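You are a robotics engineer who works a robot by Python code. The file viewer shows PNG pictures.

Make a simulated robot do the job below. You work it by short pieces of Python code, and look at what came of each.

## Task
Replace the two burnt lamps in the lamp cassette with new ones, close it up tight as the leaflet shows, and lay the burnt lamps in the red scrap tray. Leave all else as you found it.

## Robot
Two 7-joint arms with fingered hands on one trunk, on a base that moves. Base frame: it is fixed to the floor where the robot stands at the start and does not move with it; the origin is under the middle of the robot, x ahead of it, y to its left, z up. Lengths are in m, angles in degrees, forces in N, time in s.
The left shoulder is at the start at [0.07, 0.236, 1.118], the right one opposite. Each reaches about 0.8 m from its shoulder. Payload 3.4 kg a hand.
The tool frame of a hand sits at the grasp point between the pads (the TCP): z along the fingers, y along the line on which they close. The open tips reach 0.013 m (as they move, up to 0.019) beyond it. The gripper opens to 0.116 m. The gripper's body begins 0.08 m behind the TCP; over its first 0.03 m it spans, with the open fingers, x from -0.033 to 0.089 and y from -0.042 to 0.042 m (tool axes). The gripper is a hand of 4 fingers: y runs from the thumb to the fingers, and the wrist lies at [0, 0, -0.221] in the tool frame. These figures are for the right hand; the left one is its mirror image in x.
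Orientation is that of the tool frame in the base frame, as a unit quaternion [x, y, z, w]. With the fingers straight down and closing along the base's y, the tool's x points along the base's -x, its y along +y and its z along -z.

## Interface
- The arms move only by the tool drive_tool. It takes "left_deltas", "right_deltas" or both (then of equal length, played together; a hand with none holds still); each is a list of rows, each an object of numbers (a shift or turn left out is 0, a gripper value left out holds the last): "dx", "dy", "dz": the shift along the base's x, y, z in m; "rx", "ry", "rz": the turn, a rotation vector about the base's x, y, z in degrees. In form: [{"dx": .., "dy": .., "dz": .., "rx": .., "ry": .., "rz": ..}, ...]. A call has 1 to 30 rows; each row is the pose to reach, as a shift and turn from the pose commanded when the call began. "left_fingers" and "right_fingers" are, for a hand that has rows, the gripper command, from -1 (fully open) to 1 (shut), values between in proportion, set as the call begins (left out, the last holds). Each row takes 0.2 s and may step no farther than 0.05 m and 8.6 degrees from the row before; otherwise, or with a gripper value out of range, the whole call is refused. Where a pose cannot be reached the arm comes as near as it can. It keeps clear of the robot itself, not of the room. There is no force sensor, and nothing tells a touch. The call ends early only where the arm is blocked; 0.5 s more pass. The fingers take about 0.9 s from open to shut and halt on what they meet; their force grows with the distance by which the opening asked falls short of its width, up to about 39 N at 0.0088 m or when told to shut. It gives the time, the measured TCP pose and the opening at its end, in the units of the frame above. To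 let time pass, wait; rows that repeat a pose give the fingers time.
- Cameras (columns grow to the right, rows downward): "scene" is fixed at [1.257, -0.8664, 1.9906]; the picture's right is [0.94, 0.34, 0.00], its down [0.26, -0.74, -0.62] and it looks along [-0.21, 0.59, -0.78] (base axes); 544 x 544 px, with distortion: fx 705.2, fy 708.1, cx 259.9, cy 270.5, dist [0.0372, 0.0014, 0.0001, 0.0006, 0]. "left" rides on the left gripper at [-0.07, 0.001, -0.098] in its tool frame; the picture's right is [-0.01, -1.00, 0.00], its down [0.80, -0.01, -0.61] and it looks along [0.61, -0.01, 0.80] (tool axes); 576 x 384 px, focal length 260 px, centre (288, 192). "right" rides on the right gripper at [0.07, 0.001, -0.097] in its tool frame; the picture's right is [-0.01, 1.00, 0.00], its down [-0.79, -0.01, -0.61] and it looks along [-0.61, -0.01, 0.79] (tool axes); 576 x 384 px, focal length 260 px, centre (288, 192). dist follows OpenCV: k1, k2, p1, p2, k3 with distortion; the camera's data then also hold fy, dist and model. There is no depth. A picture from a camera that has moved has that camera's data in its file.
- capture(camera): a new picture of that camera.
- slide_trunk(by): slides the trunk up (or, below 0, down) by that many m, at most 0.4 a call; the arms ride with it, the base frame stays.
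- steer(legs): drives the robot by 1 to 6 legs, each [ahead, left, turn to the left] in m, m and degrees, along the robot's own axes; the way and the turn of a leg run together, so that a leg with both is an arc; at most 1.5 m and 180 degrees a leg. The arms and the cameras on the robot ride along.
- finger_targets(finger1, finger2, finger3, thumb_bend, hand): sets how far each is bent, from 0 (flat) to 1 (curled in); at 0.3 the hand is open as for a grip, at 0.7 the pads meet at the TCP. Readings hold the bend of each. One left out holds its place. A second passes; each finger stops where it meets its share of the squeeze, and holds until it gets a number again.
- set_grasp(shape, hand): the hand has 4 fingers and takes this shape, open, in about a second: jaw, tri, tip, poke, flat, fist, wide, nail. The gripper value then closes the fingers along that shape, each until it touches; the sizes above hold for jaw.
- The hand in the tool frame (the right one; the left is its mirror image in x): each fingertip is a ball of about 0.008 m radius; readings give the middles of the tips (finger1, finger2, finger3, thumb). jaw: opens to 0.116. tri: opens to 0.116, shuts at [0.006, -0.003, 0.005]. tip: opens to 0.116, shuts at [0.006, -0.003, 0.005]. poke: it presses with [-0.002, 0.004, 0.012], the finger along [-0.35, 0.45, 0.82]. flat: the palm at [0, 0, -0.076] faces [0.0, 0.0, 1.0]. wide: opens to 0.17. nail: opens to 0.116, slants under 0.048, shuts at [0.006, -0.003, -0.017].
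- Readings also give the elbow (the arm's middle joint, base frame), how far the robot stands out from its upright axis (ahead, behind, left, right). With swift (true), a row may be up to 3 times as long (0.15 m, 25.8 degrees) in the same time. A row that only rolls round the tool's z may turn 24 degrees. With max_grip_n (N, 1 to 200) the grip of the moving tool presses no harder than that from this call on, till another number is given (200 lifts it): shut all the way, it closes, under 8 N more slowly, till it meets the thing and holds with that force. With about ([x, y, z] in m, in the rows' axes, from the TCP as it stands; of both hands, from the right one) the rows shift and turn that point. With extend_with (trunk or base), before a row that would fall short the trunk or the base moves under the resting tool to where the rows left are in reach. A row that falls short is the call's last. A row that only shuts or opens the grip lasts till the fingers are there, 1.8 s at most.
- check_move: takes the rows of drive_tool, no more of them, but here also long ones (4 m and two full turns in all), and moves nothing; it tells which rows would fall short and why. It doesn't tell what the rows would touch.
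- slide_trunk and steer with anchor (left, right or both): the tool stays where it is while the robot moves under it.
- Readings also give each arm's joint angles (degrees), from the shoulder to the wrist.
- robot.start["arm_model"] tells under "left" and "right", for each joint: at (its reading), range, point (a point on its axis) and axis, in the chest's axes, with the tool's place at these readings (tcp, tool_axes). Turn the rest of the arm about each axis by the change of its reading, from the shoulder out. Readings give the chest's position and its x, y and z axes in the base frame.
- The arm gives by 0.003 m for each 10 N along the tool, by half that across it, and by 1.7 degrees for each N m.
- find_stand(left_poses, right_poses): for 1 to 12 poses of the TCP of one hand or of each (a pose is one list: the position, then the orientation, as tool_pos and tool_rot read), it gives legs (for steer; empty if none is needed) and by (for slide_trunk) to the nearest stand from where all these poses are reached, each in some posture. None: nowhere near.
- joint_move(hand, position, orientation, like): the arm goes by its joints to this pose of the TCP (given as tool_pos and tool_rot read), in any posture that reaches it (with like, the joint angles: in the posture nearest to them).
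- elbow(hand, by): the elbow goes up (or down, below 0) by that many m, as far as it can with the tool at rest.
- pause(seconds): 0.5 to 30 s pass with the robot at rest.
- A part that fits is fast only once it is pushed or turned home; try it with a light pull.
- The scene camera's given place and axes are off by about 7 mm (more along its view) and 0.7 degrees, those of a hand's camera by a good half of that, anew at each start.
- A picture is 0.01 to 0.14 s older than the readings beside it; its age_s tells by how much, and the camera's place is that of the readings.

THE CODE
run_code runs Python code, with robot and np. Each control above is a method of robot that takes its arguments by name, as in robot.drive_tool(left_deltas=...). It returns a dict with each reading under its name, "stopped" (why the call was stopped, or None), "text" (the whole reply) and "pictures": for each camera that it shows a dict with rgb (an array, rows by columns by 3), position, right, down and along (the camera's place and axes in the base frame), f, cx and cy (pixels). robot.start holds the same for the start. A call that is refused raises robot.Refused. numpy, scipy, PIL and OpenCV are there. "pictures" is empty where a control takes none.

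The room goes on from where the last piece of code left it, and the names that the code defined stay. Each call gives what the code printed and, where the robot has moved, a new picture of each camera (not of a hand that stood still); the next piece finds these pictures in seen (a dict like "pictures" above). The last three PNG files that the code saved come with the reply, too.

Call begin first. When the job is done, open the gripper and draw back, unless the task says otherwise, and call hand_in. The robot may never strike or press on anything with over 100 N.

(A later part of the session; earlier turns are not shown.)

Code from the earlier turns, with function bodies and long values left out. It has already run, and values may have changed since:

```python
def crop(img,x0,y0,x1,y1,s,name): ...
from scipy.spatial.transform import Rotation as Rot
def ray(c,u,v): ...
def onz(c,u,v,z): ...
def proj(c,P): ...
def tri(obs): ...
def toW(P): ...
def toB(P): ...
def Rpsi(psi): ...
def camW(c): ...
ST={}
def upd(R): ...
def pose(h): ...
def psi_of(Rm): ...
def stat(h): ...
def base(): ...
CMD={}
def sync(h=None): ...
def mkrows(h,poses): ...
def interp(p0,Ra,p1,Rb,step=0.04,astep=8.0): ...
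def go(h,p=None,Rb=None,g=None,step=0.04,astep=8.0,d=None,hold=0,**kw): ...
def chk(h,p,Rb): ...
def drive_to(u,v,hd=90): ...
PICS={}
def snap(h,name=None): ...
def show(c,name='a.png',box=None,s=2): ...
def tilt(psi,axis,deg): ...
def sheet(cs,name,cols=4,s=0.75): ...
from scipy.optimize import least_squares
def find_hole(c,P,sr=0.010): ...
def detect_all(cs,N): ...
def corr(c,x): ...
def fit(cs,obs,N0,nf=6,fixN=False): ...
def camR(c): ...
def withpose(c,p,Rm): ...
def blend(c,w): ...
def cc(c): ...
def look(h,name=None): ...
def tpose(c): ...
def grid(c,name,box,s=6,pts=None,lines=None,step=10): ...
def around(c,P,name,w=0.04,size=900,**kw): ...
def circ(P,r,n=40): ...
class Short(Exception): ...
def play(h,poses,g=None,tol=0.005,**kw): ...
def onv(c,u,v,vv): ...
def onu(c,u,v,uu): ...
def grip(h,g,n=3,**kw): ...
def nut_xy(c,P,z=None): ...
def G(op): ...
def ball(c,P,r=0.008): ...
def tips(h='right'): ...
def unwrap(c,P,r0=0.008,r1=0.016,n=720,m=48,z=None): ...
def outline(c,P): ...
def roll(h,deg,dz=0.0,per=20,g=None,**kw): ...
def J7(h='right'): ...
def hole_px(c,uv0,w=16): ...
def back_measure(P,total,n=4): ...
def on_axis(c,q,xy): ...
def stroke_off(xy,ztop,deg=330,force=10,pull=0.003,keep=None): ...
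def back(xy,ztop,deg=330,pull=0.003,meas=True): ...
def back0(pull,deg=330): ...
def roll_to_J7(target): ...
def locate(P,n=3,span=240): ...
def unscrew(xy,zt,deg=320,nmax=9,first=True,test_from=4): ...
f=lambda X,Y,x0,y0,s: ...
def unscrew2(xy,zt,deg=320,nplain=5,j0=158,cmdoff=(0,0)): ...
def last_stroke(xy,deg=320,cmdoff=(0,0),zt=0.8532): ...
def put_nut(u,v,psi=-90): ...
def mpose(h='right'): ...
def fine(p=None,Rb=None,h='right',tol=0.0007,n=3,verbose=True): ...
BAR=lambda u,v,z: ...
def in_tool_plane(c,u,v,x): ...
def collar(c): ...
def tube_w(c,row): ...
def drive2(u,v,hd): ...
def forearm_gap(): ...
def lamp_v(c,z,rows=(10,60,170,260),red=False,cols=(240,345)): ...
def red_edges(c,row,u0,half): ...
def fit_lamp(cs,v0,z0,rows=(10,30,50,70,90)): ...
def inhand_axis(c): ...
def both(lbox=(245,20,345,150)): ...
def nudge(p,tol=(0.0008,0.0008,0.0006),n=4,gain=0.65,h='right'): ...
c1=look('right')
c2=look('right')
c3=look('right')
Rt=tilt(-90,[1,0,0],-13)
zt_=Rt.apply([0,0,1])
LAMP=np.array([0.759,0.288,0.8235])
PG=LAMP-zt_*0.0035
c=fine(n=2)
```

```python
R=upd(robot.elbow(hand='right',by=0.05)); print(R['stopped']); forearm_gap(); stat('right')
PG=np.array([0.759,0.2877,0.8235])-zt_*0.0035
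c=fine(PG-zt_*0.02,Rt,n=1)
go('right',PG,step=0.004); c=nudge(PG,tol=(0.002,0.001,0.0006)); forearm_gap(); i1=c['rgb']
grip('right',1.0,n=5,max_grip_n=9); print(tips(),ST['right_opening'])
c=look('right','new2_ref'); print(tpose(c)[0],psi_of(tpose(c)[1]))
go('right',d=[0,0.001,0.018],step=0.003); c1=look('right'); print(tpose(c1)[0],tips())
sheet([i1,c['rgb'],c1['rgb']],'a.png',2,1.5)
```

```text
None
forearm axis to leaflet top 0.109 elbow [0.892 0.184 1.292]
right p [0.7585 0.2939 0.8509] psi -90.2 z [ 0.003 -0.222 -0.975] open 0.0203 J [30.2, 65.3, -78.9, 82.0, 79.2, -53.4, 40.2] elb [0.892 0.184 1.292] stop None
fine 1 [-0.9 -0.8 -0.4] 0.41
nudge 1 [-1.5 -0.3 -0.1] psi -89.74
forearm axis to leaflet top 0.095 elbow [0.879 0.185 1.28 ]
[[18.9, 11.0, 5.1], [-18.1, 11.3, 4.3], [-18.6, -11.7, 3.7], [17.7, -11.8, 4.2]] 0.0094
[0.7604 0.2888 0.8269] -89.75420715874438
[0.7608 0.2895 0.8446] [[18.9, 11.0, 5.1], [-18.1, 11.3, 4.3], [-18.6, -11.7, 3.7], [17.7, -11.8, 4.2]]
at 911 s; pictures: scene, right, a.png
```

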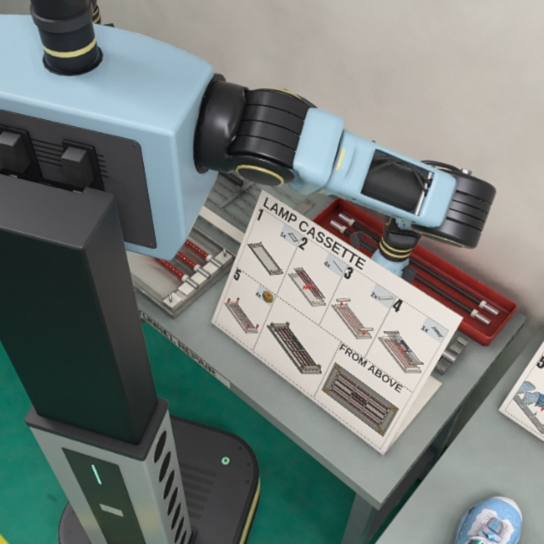

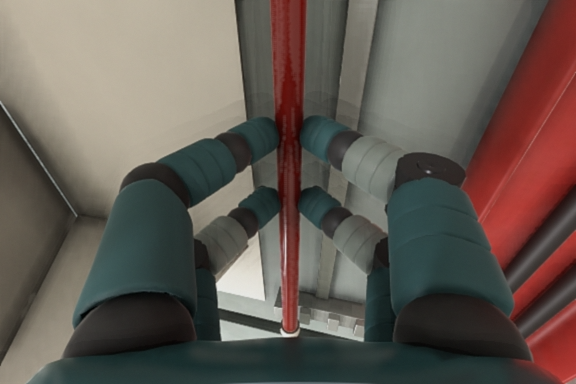

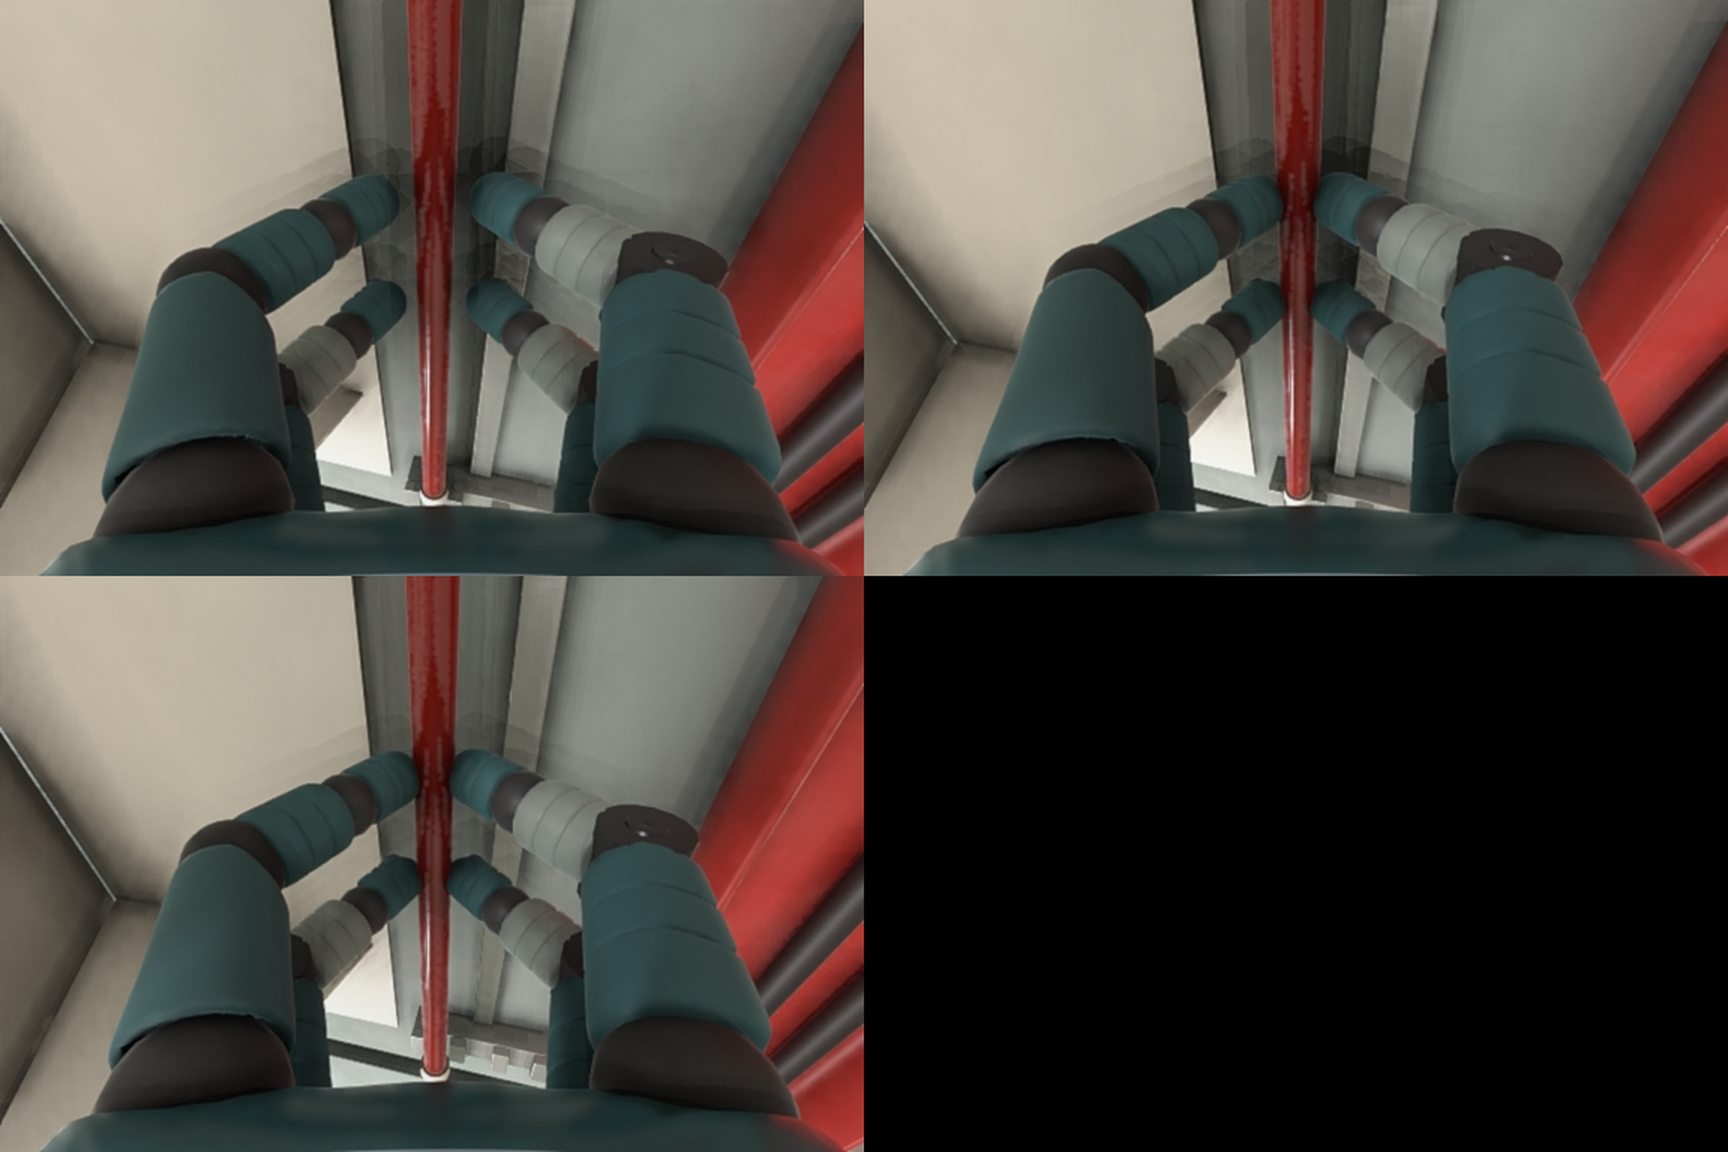

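```python
go('right',d=[0,0.015,0.04],step=0.012); go('right',[0.755,0.335,0.95],-90,step=0.025); forearm_gap(); go('right',[0.74,0.345,1.12],step=0.035); forearm_gap(); stat('right')
drive2(0.09,-0.30,113.6); stat('right')
go('right',[0.271,0.14,1.10]); upd(robot.slide_trunk(by=-0.12)); sync(); stat('right'); stat('left')
go('right',[0.2707,0.0627,0.87],-90,step=0.03)
go('left',[-0.02,0.04,1.0],180); go('left',[0.083,0.10,0.925]); stat('left')
go('right',[0.2707,0.0627,0.837],step=0.008); c=fine(n=1); stat('right')
c,cl=both()
```

```text
forearm axis to leaflet top 0.161 elbow [0.931 0.165 1.358]
forearm axis to leaflet top 0.307 elbow [0.951 0.139 1.424]
right p [0.7417 0.3444 1.121 ] psi -89.6 z [ 0.  0. -1.] open 0.0094 J [43.8, 96.2, -59.1, 122.0, 85.7, -74.8, 51.2] elb [0.951 0.139 1.424] stop None
base [ 0.5199 -0.14    0.    ] 114.1 chest [ 0.5174 -0.1366  1.4115] [-0.918, 0.022]
None
base [ 0.1004 -0.2938  0.    ] 113.8 chest [ 0.0985 -0.2892  1.4112] [-0.918, 0.022]
right p [0.3254 0.1909 1.1216] psi -89.8 z [ 0.002 -0.002 -1.   ] open 0.0094 J [43.8, 96.2, -59.1, 121.8, 85.8, -74.8, 51.1] elb [ 0.537 -0.013  1.425] stop None
right p [0.2709 0.1423 0.9821] psi -89.8 z [ 0.  0. -1.] open 0.0095 J [41.0, 91.0, -60.0, 132.4, 77.5, -75.5, 66.7] elb [ 0.527 -0.002  1.285] stop None
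left p [-0.1897 -0.0415  1.0618] psi 149.9 z [-0.002 -0.001 -1.   ] open 0.093 J [83.9, 57.8, -85.2, 133.5, -92.7, 91.9, 111.6] elb [-0.408 -0.254  1.277] stop None
left p [0.0842 0.101  0.9266] psi -179.9 z [-0.002  0.001 -1.   ] open 0.093 J [69.8, -11.0, -96.3, 72.7, -108.6, 82.2, 152.6] elb [-0.169 -0.067  1.203] stop None
fine 1 [-0.5  0.1 -1.6] 0.14
right p [0.2712 0.0617 0.8371] psi -89.8 z [ 0.    -0.002 -1.   ] open 0.0091 J [23.6, 80.8, -74.7, 128.7, 46.4, -59.6, 82.4] elb [0.518 0.004 1.229] stop None
[0.06   0.0617 0.0634] [0.2712 0.0626 0.8386] -89.90474943869891
at 928 s; pictures: scene, right, left, a.png, b.png
```

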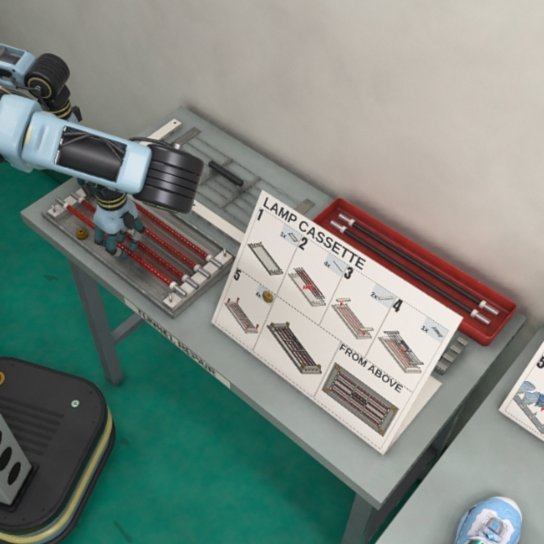

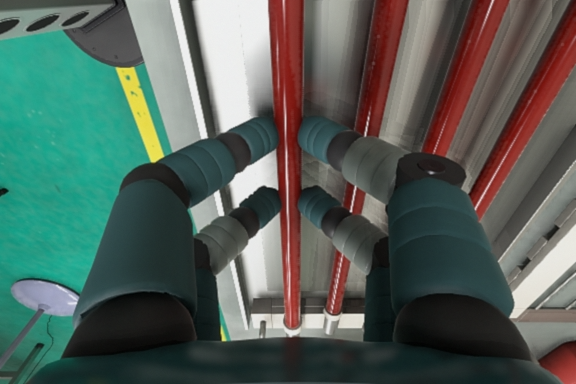

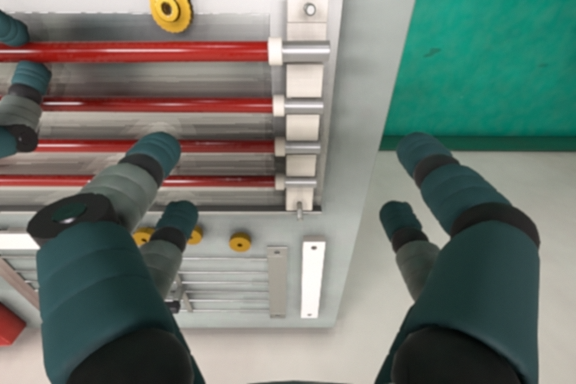

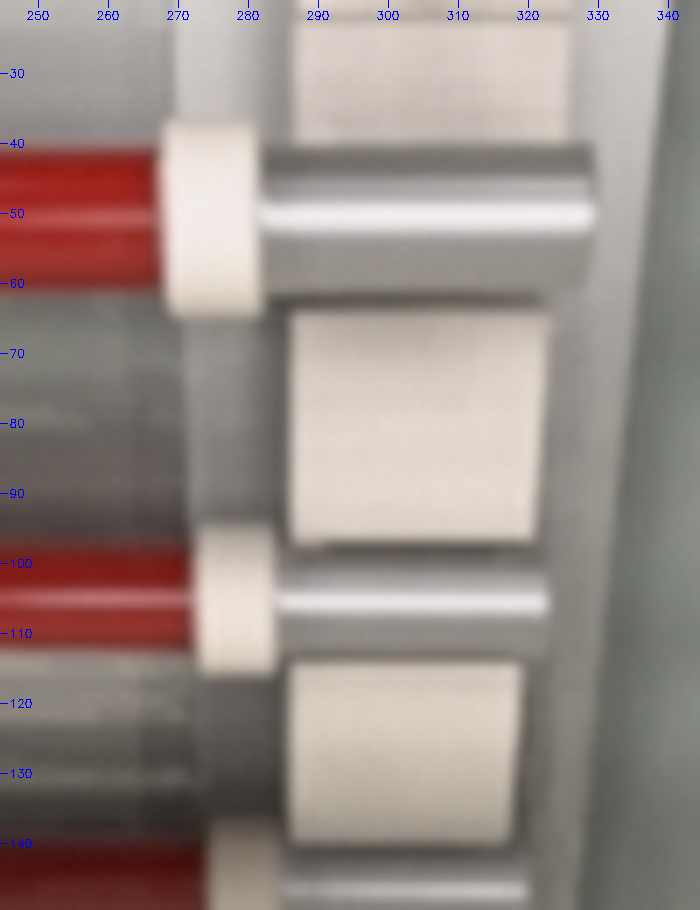

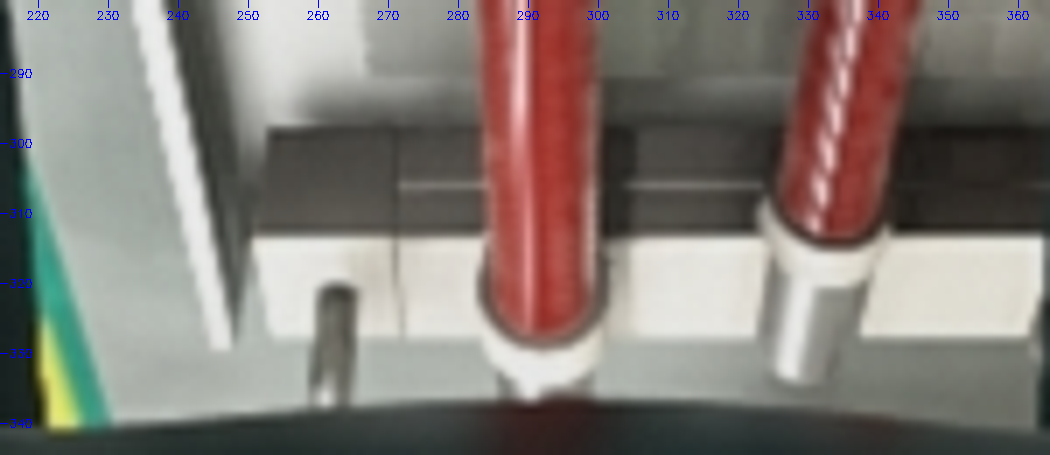

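```python
def tweak(d=(0,0,0),rv=(0,0,0),h='right',step=0.002):
    p0,Ra=CMD[h]; return go(h,p0+np.array(d),Rot.from_rotvec(np.array(rv,float),degrees=True)*Ra,step=step)
tweak([-0.0009,0.001,0],[0,-0.8,-0.55]); tweak([0,0,-0.007]); c,cl=both()
```

```text
[0.0647 0.0633 0.0618] [0.2699 0.0639 0.8303] -90.79873596860995
at 930 s; pictures: scene, right, a.png, b.png
```

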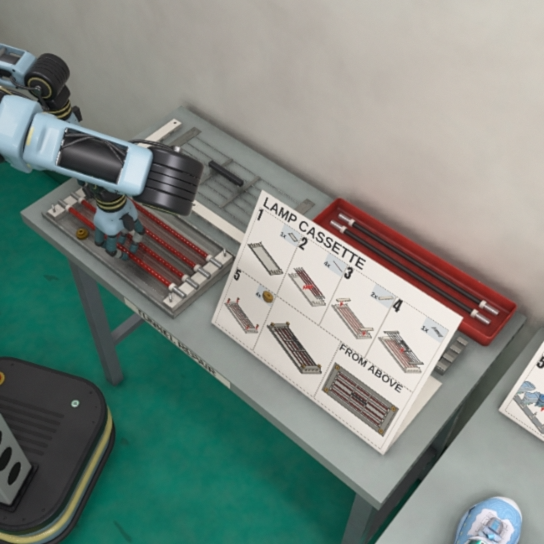

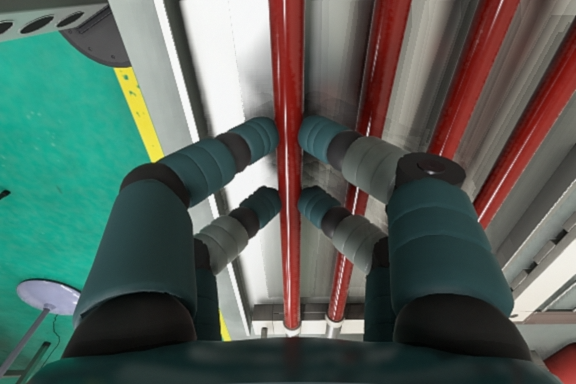

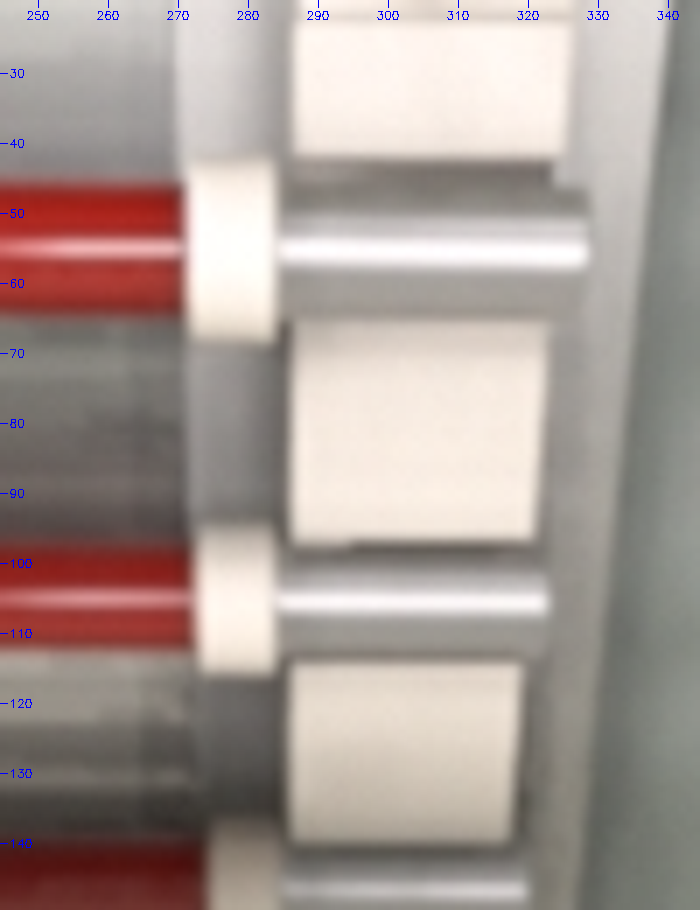

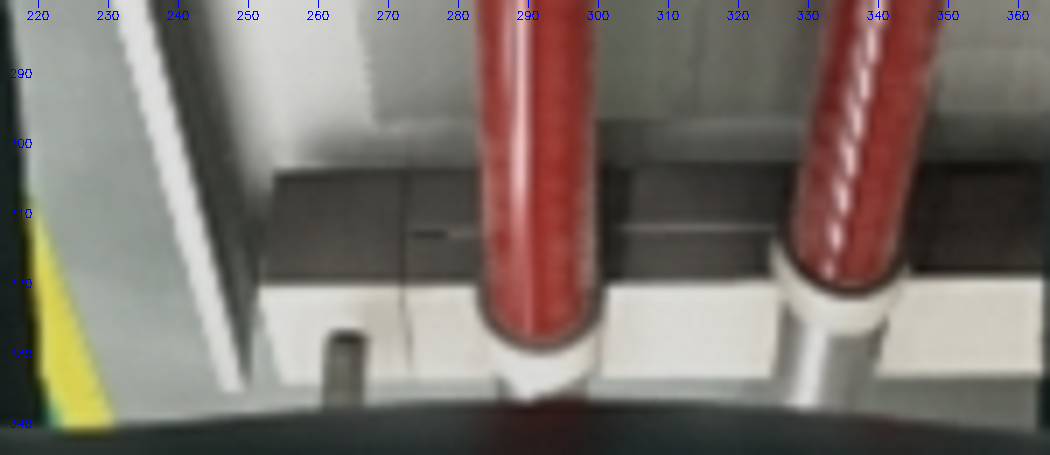

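```python
tweak([0.0003,-0.0003,-0.002],[0,0,0.3]); c=look('right'); print(inhand_axis(c),tpose(c)[0])
tweak([0,0,-0.004],step=0.0015); c,cl=both()
```

```text
[0.0628 0.0627 0.0626] [0.2701 0.0635 0.8291]
[0.0626 0.0623 0.062 ] [0.2701 0.063  0.8253] -90.28163384761771
at 932 s; pictures: scene, right, a.png, b.png
```

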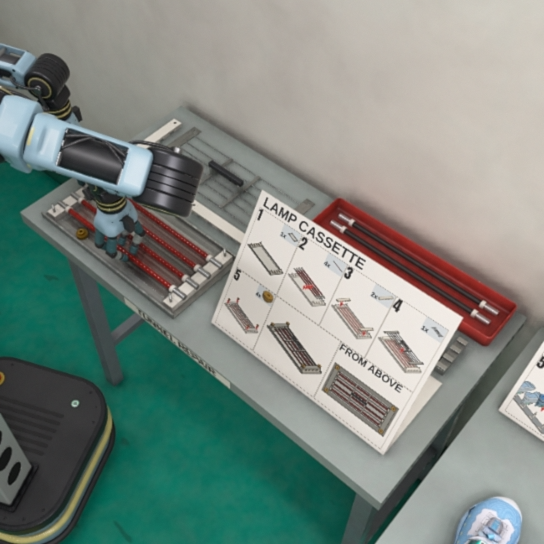

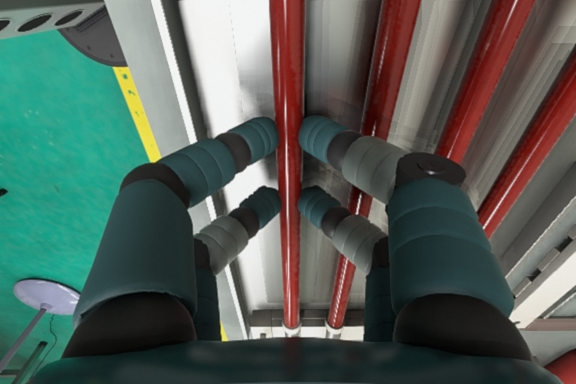

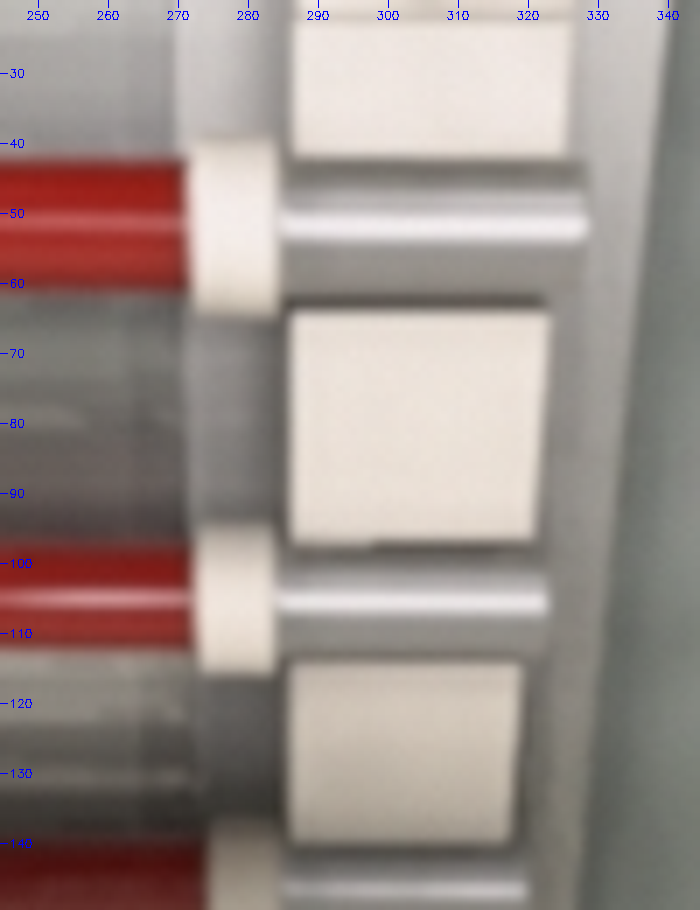

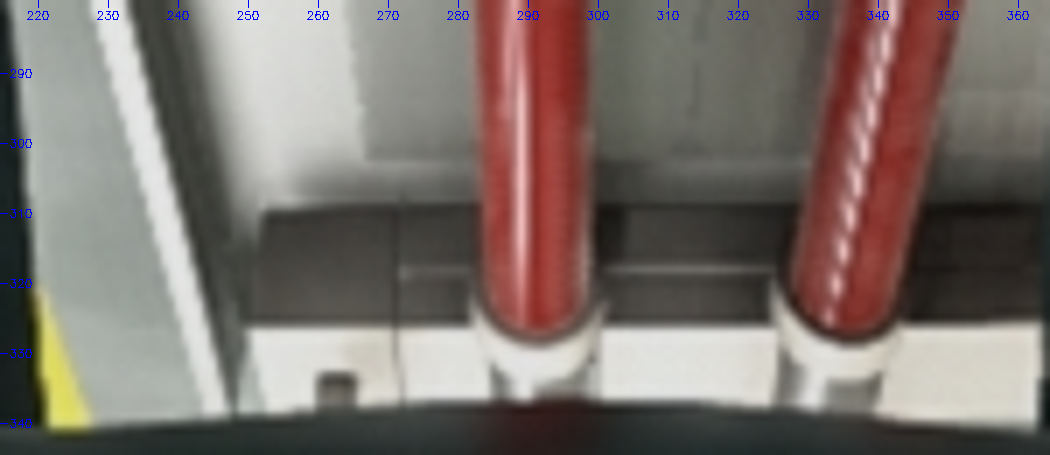

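```python
tweak([0,0.0003,-0.001]); grip('right',G(0.018),n=3); go('right',d=[0,0,0.035],step=0.005)
go('left',[0.0,0.04,1.0]); go('left',[-0.25,-0.08,1.06],130)
go('right',[0.30,0.08,0.90],-90,g=G(0.1)); go('right',[0.425,0.08,0.89],0); cR=look('right','seatR3'); 
go('right',[0.26,0.08,0.91]); go('right',[0.088,0.08,0.89],0); cL=look('right','seatL3')
sheet([grid(k,None,(215,10,365,260),5) for k in (cR,cL)],'a.png',2,1)
```

```text
at 947 s; pictures: scene, right, left, a.png
```

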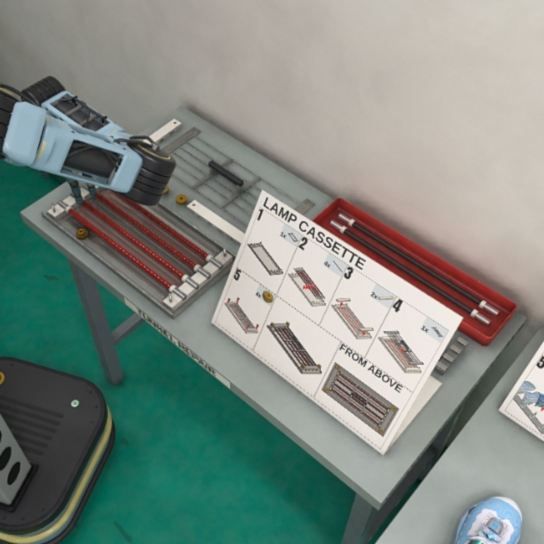

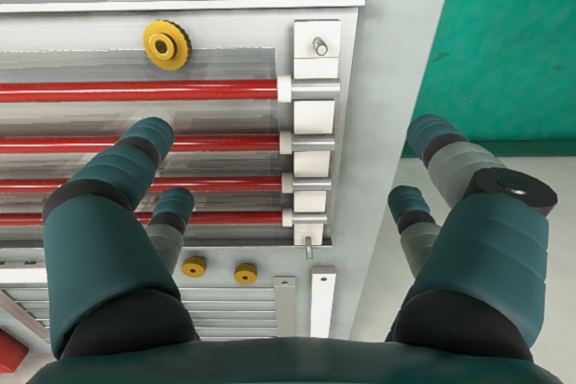

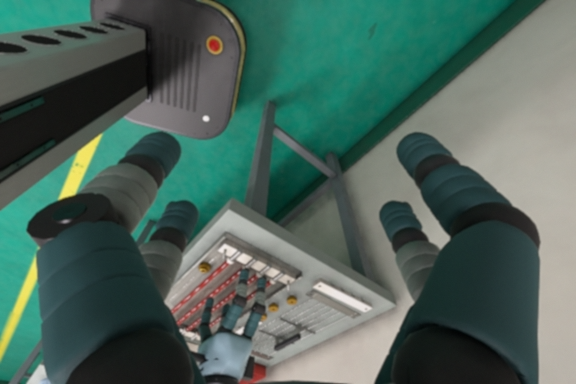

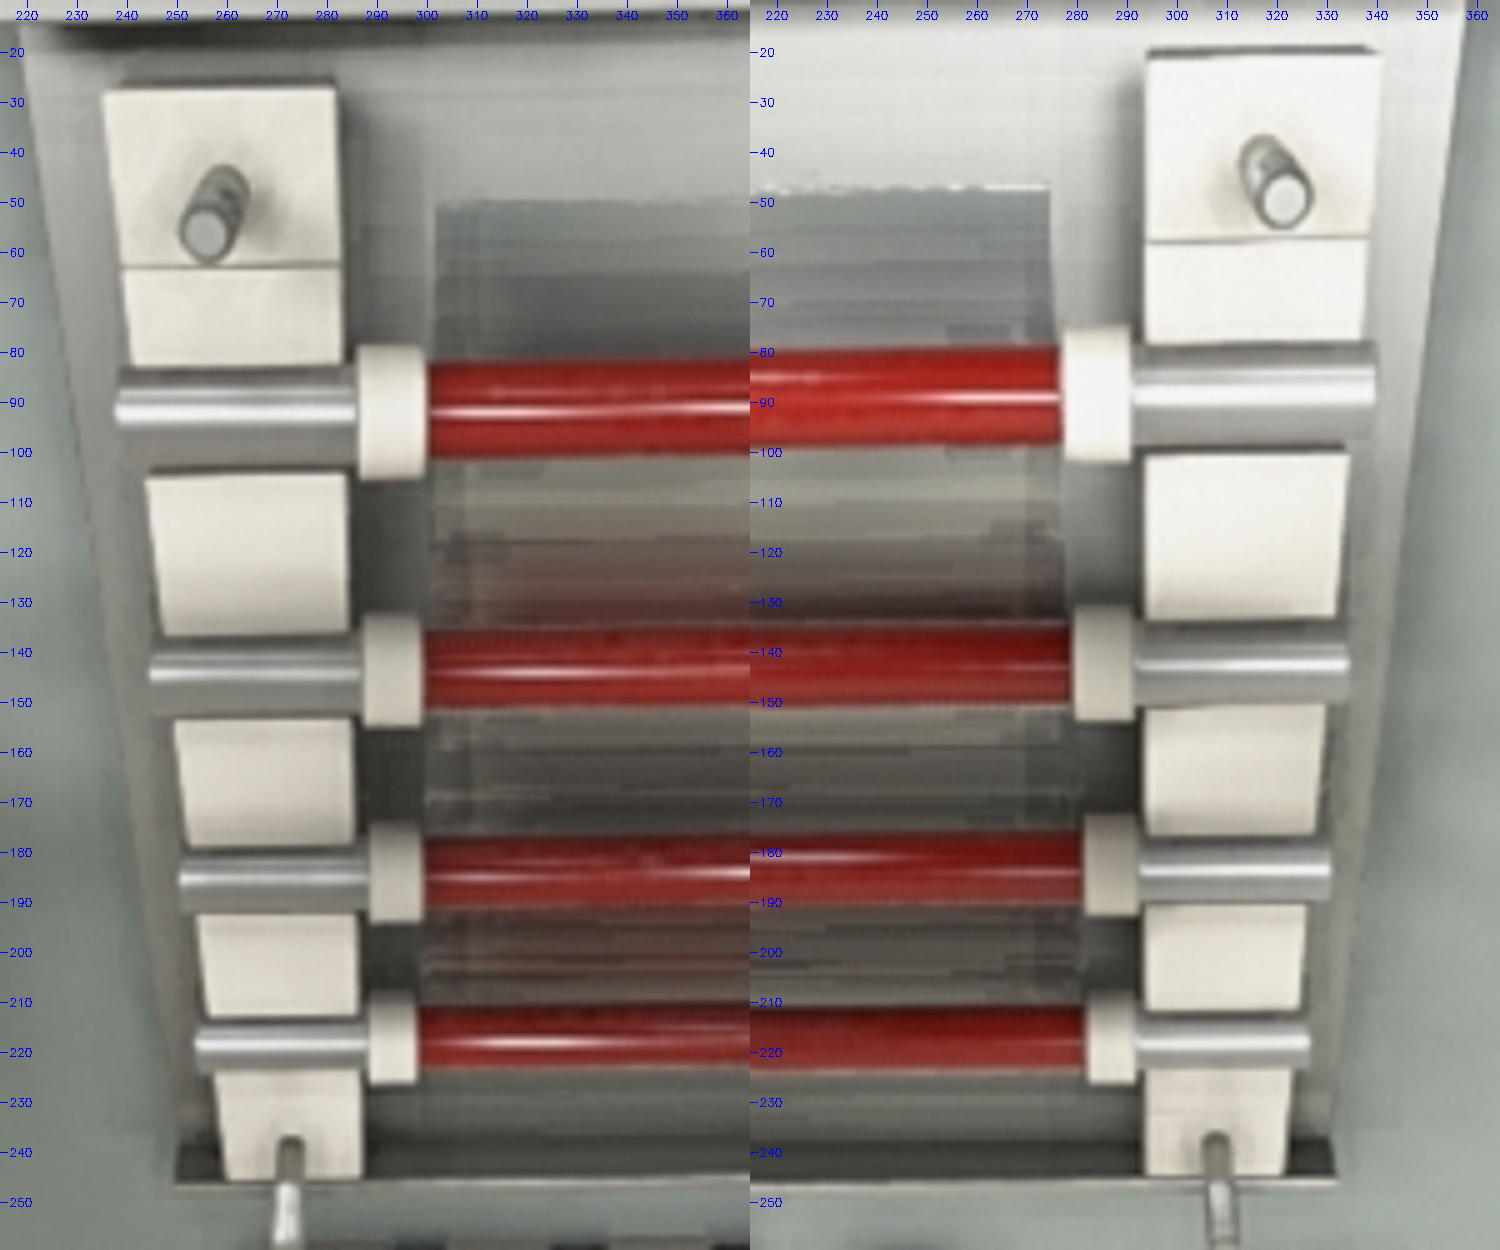

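```python
print(onz(cR,255.8,56.3,0.8435),onz(cR,272.3,238.5,0.819),onz(cL,321,49.3,0.8435),onz(cL,307.8,237.5,0.819))
print(onz(PICS['seatR2'],255.6,48.7,0.8435))
go('right',[0.10,0.15,0.97]); upd(robot.slide_trunk(by=-0.07)); sync(); base()
go('right',[0.0474,0.335,0.88],0,g=G(0.04)); go('right',[0.0474,0.335,0.84],step=0.015); c=fine(n=2); stat('right')
grid(c,'a.png',(200,0,390,320),4)
```

```text
[0.4416 0.0374 0.8435] [0.4423 0.1978 0.819 ] [0.0724 0.0369 0.8435] [0.0723 0.1968 0.819 ]
[0.4414 0.037  0.8435]
base [ 0.1003 -0.2938  0.    ] 113.8 chest [ 0.0987 -0.2898  1.2287] [-0.733, 0.207]
fine 1 [ 0.1  0.4 -0.3] 0.24
right p [0.0479 0.3352 0.8414] psi -0.1 z [ 0.002 -0.001 -1.   ] open 0.0387 J [59.9, 19.4, -60.2, 49.2, 56.8, -84.5, -42.3] elb [0.257 0.112 1.105] stop None
at 954 s; pictures: scene, right, left, a.png
```

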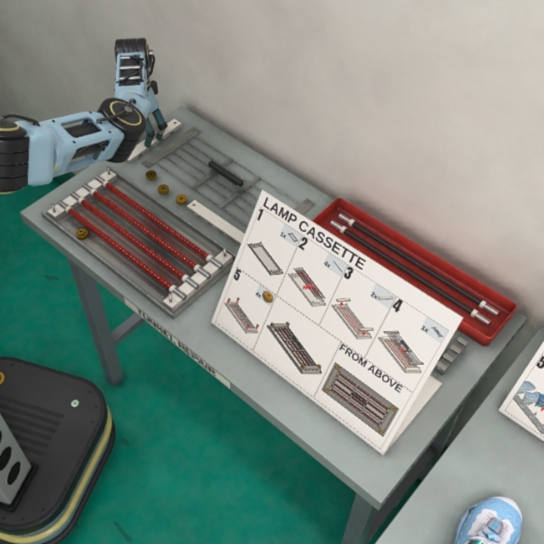

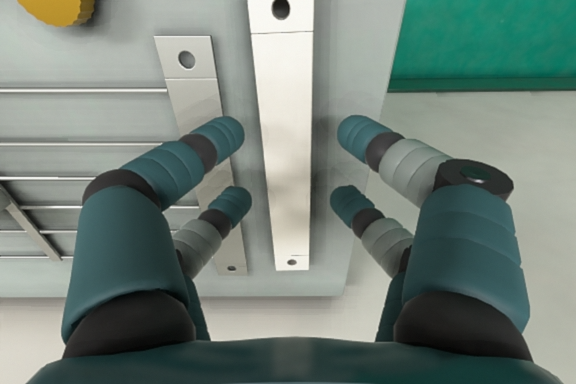

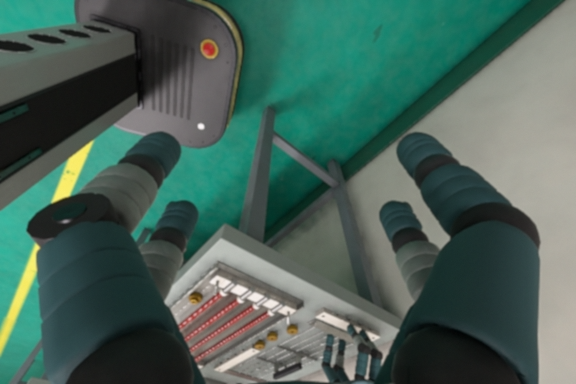

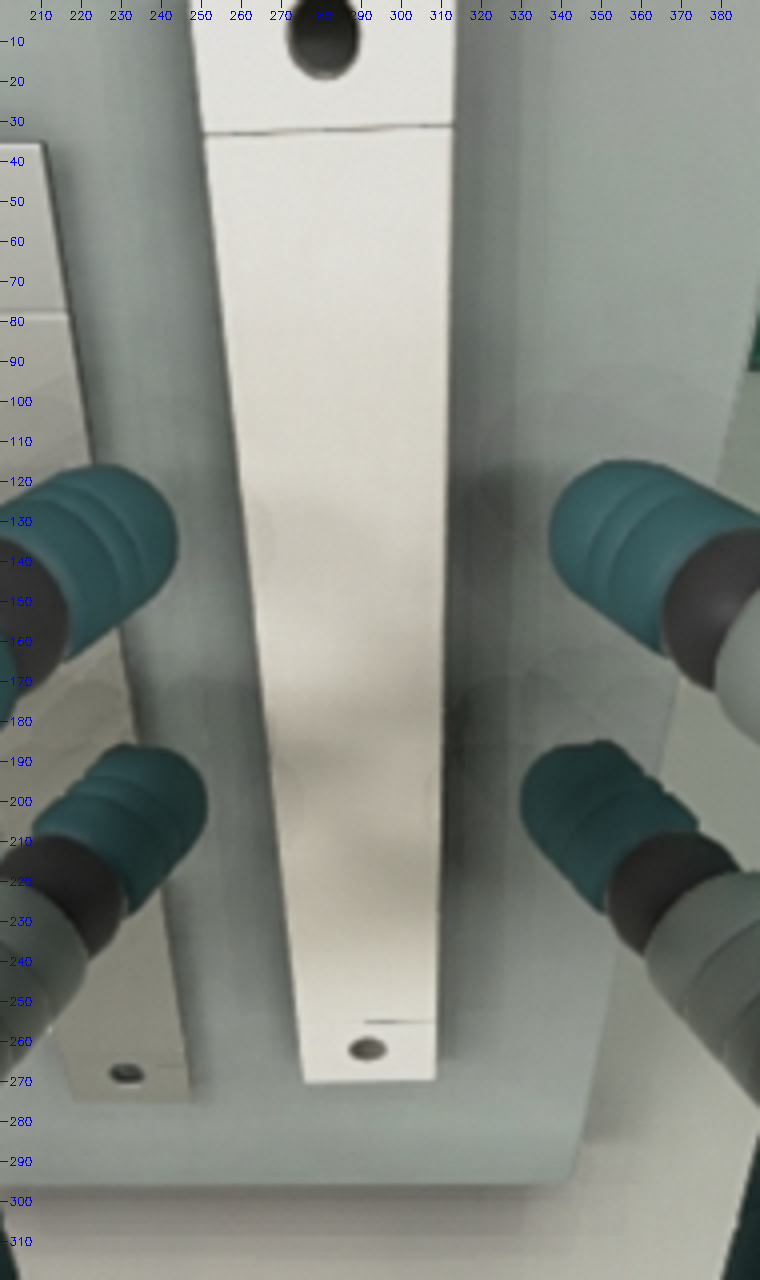

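```python
def two_holes(c,q1,q2,L=0.160):
    from scipy.optimize import brentq
    z=brentq(lambda z:np.linalg.norm(onz(c,*q1,z)-onz(c,*q2,z))-L,0.7,c['position'][2]-0.03); return onz(c,*q1,z),onz(c,*q2,z)
H1,H2=two_holes(c,(280.7,8.5),(291.5,261.8)); print(H1,H2)
dirv=(H2-H1)/np.linalg.norm(H2-H1); ps=np.degrees(np.arctan2(-dirv[0],dirv[1])); T=H1+dirv*0.062; print(ps,T)
go('right',[T[0],T[1],0.828],ps,step=0.005); go('right',[T[0],T[1],0.8155],step=0.004); c=nudge([T[0],T[1],0.8148])
grip('right',1.0,n=4,max_grip_n=20); print(tips(),ST['right_opening'])
c=look('right'); print(tpose(c)[0])
go('right',d=[0,0,0.02],step=0.004); go('right',d=[0,0,0.045],step=0.012); c=look('right')
sheet([grid(k,None,(240,0,345,320),4) for k in (PICS['barL_ref'],c)],'a.png',2,1)
```

```text
[0.0506 0.2738 0.8112] [0.0474 0.4338 0.8112]
1.1454739852791163 [0.0493 0.3358 0.8112]
nudge 2 [0.5 0.  0.1] psi 1.16
[[19.4, 19.0, 3.9], [-19.2, 18.3, 5.4], [-18.7, -17.0, 3.4], [18.1, -17.6, 4.0]] 0.0215
[0.0488 0.336  0.8145]
at 962 s; pictures: scene, right, a.png
```

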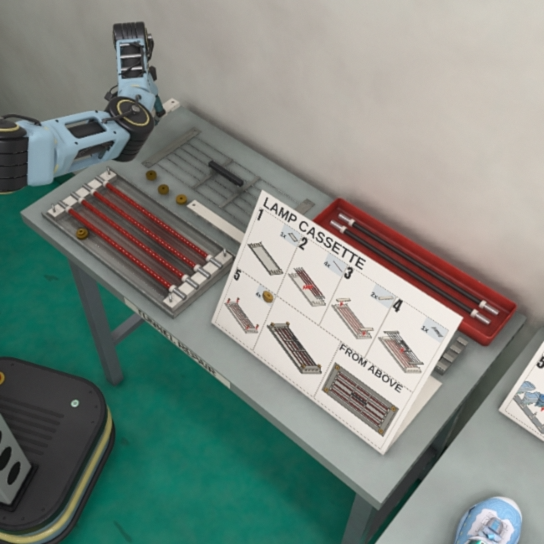

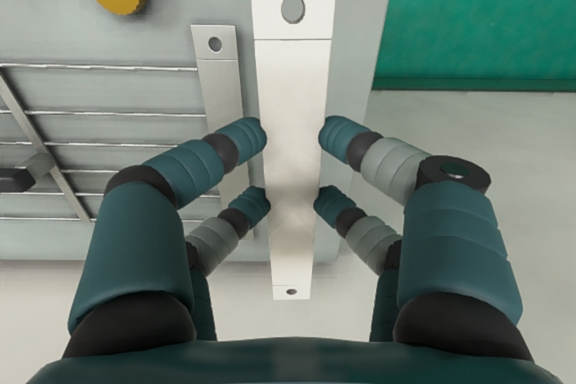

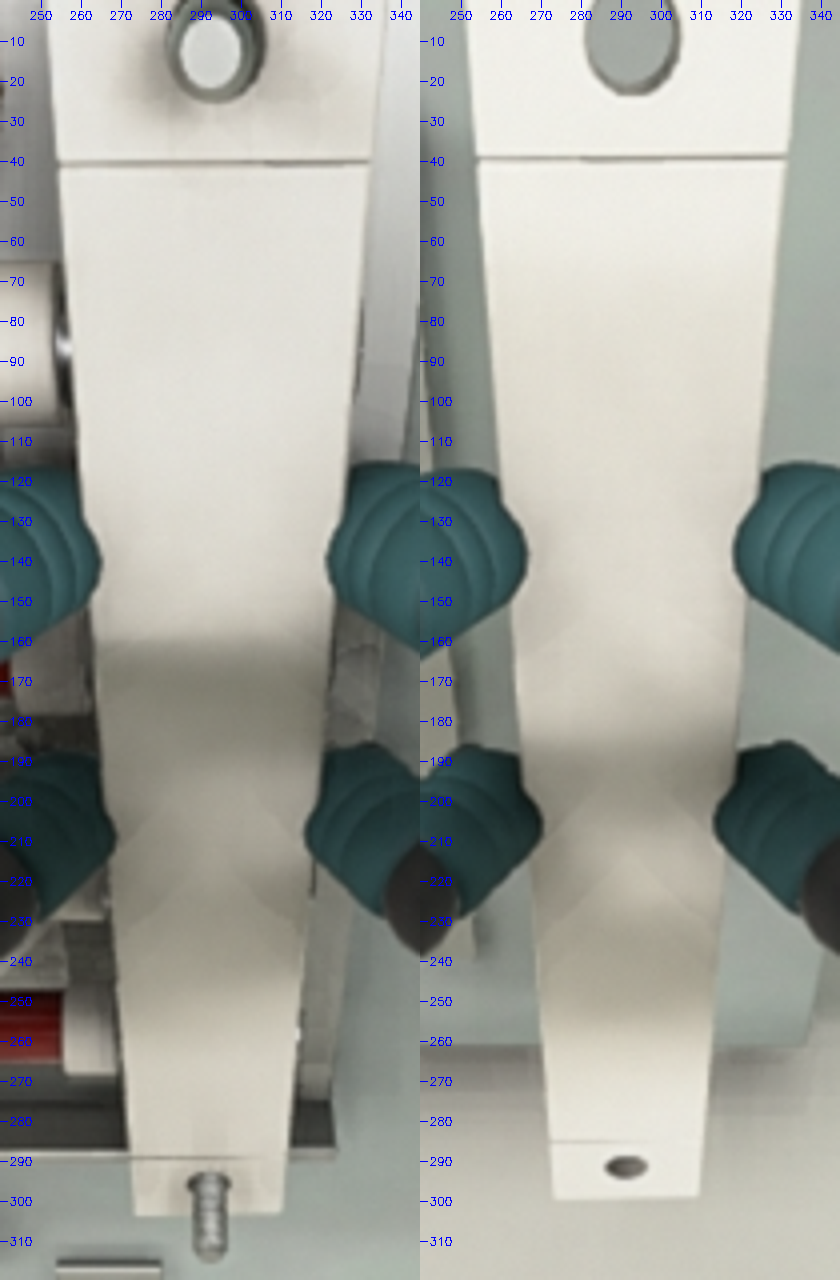

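```python
go('right',d=[0,0,-0.055],step=0.012); go('right',d=[0,0,-0.0098],step=0.003); grip('right',G(0.036),n=3)
c=nudge([T[0],T[1],0.8128],tol=(0.001,0.001,0.0004),n=3,gain=0.8); print(tips())
grip('right',1.0,n=4,max_grip_n=20); print(tips(),ST['right_opening'])
c=look('right'); print(tpose(c)[0])
go('right',d=[0,0,0.02],step=0.004); go('right',d=[0,0,0.045],step=0.012); c=look('right')
sheet([grid(k,None,(240,0,345,320),4) for k in (PICS['barL_ref'],c)],'a.png',2,1)
```

```text
nudge 3 [ 1.2  0.8 -1.5] psi 1.19
[[18.7, 26.6, 5.7], [-19.0, 25.3, 5.1], [-18.5, -26.6, 4.6], [18.5, -25.7, 3.4]]
[[19.6, 18.7, 4.0], [-19.7, 16.5, 4.3], [-18.9, -17.6, 3.6], [18.5, -17.9, 3.7]] 0.0242
[0.0493 0.3358 0.8135]
at 972 s; pictures: scene, right, a.png
```

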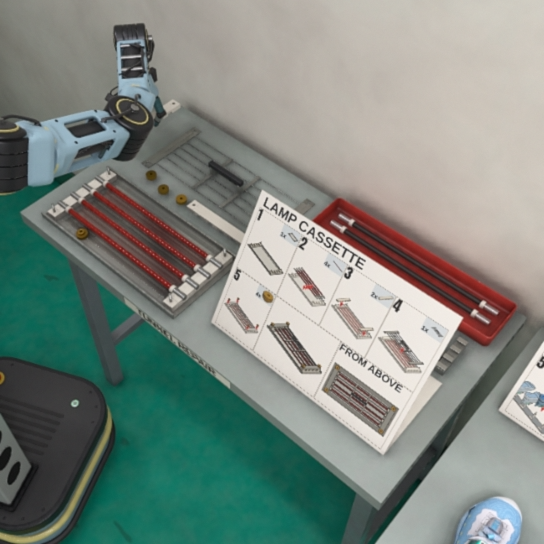

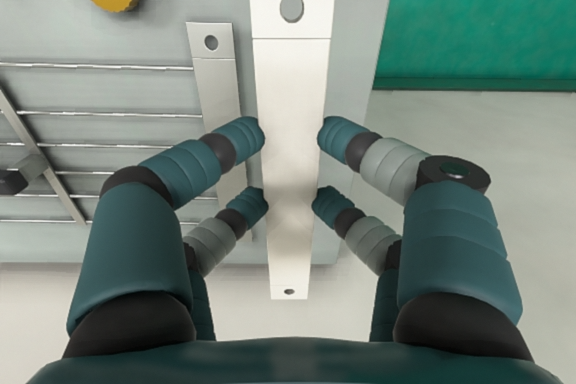

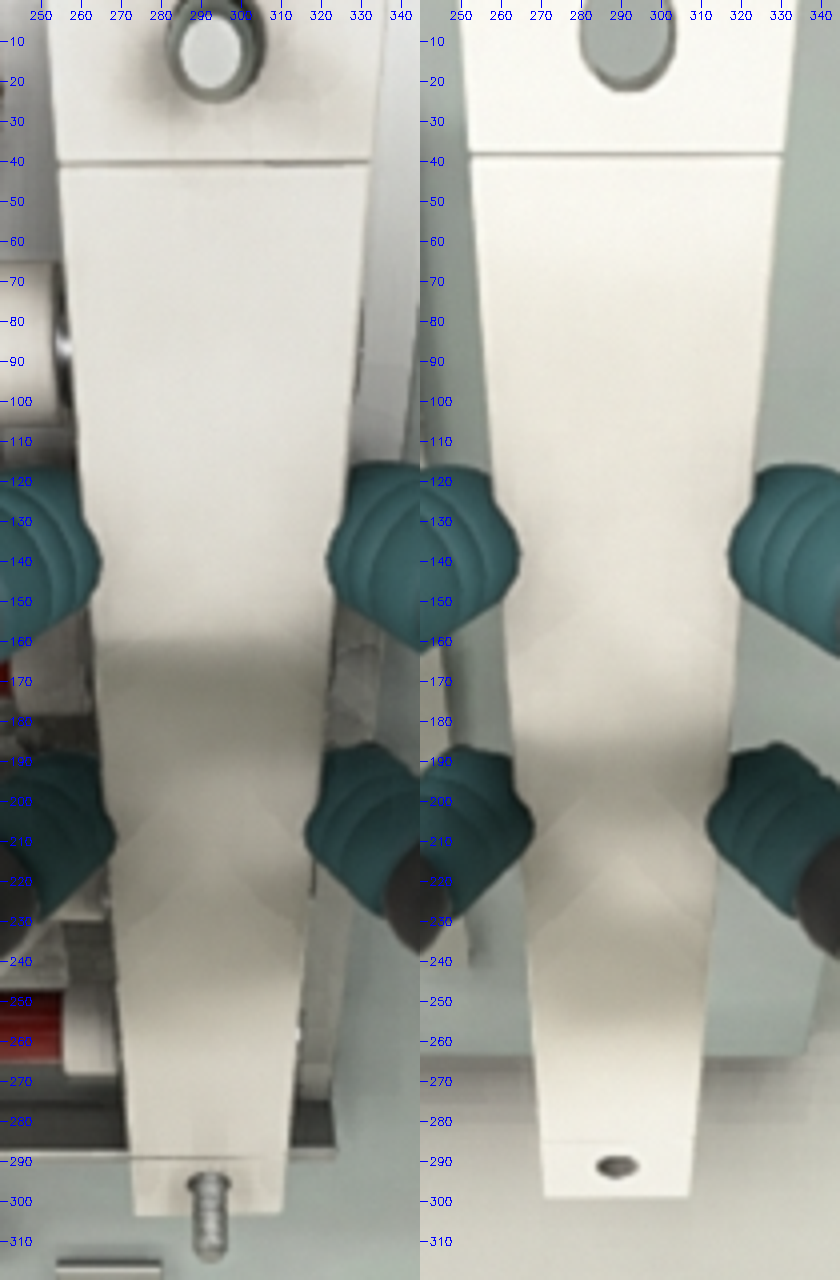

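```python
def gray(c): return c['rgb'].astype(float).mean(2)
def edge_x(g,row,x0,w=3,rows=1):
    L=g[int(row)-rows:int(row)+rows+1].mean(0); xs=np.arange(int(round(x0))-w,int(round(x0))+w+1); d=np.abs(L[xs+1]-L[xs-1]); k=np.argmax(d)
    sl=slice(max(0,k-2),k+3); ww=np.maximum(d[sl]-0.25*d[k],0); return (xs[sl]*ww).sum()/ww.sum()
def edge_y(g,col,y0,w=3,cols=2):
    return edge_x(g.T,col,y0,w,cols)
def dark_y(g,col,y0,w=3,cols=4):
    L=g[:,int(col)-cols:int(col)+cols+1].mean(1); ys=np.arange(int(round(y0))-w,int(round(y0))+w+1); d=L[ys].max()-L[ys]; ww=np.maximum(d-0.4*d.max(),0); return (ys*ww).sum()/ww.sum()
def dark_c(g,q,w=(8,5)):
    x0,y0=int(round(q[0])),int(round(q[1])); P=g[y0-w[1]:y0+w[1]+1,x0-w[0]:x0+w[0]+1]; bg=np.percentile(P,80); d=np.clip((bg-P)/(0.35*bg),0,1); d[d<0.2]=0
    ys,xs=np.mgrid[y0-w[1]:y0+w[1]+1,x0-w[0]:x0+w[0]+1]; return np.array([(xs*d).sum()/d.sum(),(ys*d).sum()/d.sum()])
def bar_inhand(c,x0=None):
    # bar frame: origin at the middle of the top face, axes as the tool's; long axis = tool x
    p,Rm=tpose(c); g=gray(c)
    x=np.array([-0.018,0,0.002,0,0,0]) if x0 is None else x0.copy()
    W=lambda x,P: p+Rm.apply(x[:3]+Rot.from_rotvec(x[3:]).apply(P))
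    for it in range(3):
        ob=[]
        for sx in (0.078,0.068,0.060,0.052,0.018,-0.03,-0.05,-0.07,-0.086):
            for sy in (-0.013,0.013):
                q=proj(c,W(x,[sx,sy,0]))[0]; ob.append(('side',sy,np.array([edge_x(g,round(q[1]),q[0],3),round(q[1])])))
        for sy in (-0.008,0.008):
            q=proj(c,W(x,[0.0705,sy,0]))[0]; ob.append(('seam',0.0705,np.array([round(q[0]),dark_y(g,round(q[0]),q[1],4)])))
        q=proj(c,W(x,[-0.08,0,0]))[0]; fh=dark_c(g,q)
        def res(x):
            out=[]
            for k,v,q in ob:
                A,B=(proj(c,W(x,[[0.08,v,0],[-0.09,v,0]])) if k=='side' else proj(c,W(x,[[v,-0.013,0],[v,0.013,0]])))
                t=(B-A)/np.linalg.norm(B-A); out.append((t[0]*(q-A)[1]-t[1]*(q-A)[0])*(1 if k=='side' else 2))
            out+=list(3*(proj(c,W(x,[-0.08,0,0]))[0]-fh)); out+=[x[3]/0.01]
            return np.array(out)
        s_=least_squares(res,x,loss='soft_l1',f_scale=0.3,x_scale=1e-3); x=s_.x
    print('bar',(x[:3]*1000).round(2),np.degrees(x[3:]).round(2),'rms',np.std(s_.fun).round(2),'far hole',fh.round(2)); return x
xr=bar_inhand(PICS['barL_up32']); xr2=bar_inhand(PICS['barR_up32']); xb=bar_inhand(c)
```

```text
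bar [-17.4    0.51   1.73] [ 0.   -0.84  0.02] rms 0.19 far hole [292.14 294.55]
bar [-17.38   0.11   0.23] [ 0.02 -0.22  0.29] rms 0.5 far hole [290.96 295.42]
bar [-16.7   -0.69   3.08] [ 0.01 -0.34  0.8 ] rms 0.27 far hole [288.73 291.26]
at 972 s; pictures: none, as the robot has not moved
```

```python
def part_pose(c,x):
    p,Rm=tpose(c); return p+Rm.apply(x[:3]),Rm*Rot.from_rotvec(x[3:])
def tool_for(x,Pc,Rp):
    Rt=Rp*Rot.from_rotvec(x[3:]).inv(); return np.array(Pc)-Rt.apply(x[:3]),Rt
def servo_part(x,Pc,Rp,n=4,tol=0.0005,atol=0.2,gain=0.7,ztol=0.001):
    for k in range(n+1):
        c=look('right'); P,Rq=part_pose(c,x); e=np.array(Pc)-P; rv=(Rp*Rq.inv()).as_rotvec(degrees=True)
        print('  e',(e*1000).round(1),rv.round(2))
        ok=(np.abs(e)<[tol,tol,ztol]); oka=np.abs(rv)<[0.6,0.6,atol]
        if (ok.all() and oka.all()) or k==n: break
        rv2=np.where(oka,0,rv)*gain; d=np.where(ok,0,e)*gain
        tweak(d-np.cross(np.radians(rv2),P-tpose(c)[0]),rv2,step=0.003)
    return c
SL=np.array([0.0723,0.1169]); 
pt,Rt=tool_for(xb,[*SL,0.866],Rpsi(0))
go('right',pt+[0,0,0.008],Rt,step=0.025); go('right',pt,step=0.004); stat('right')
c=look('right'); xb2=bar_inhand(c,xb)
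c=servo_part(xb,[*SL,0.859],Rpsi(0)); grid(c,'a.png',(200,0,390,320),4)
```

```text
right p [0.0726 0.1    0.8676] psi 1.1 z [-0.001 -0.004 -1.   ] open 0.024 J [40.6, 42.4, -63.3, 119.2, 55.0, -97.4, -1.5] elb [0.377 0.075 1.068] stop None
bar [-17.05  -0.72   3.09] [-0.01 -0.36  0.3 ] rms 0.91 far hole [289.73 291.56]
  e [-1.4  0.7 -6.4] [-0.13  0.03 -0.27]
  e [-1.1  0.9 -1.6] [-0.12  0.01  0.28]
  e [ 0.1 -0.8 -1. ] [-0.11 -0.03  0.22]
  e [ 0.2 -0.7 -1.5] [-0.04  0.07 -0.14]
  e [ 0.9  0.4 -0.7] [-0.08  0.03 -0.28]
at 978 s; pictures: scene, right, a.png
```

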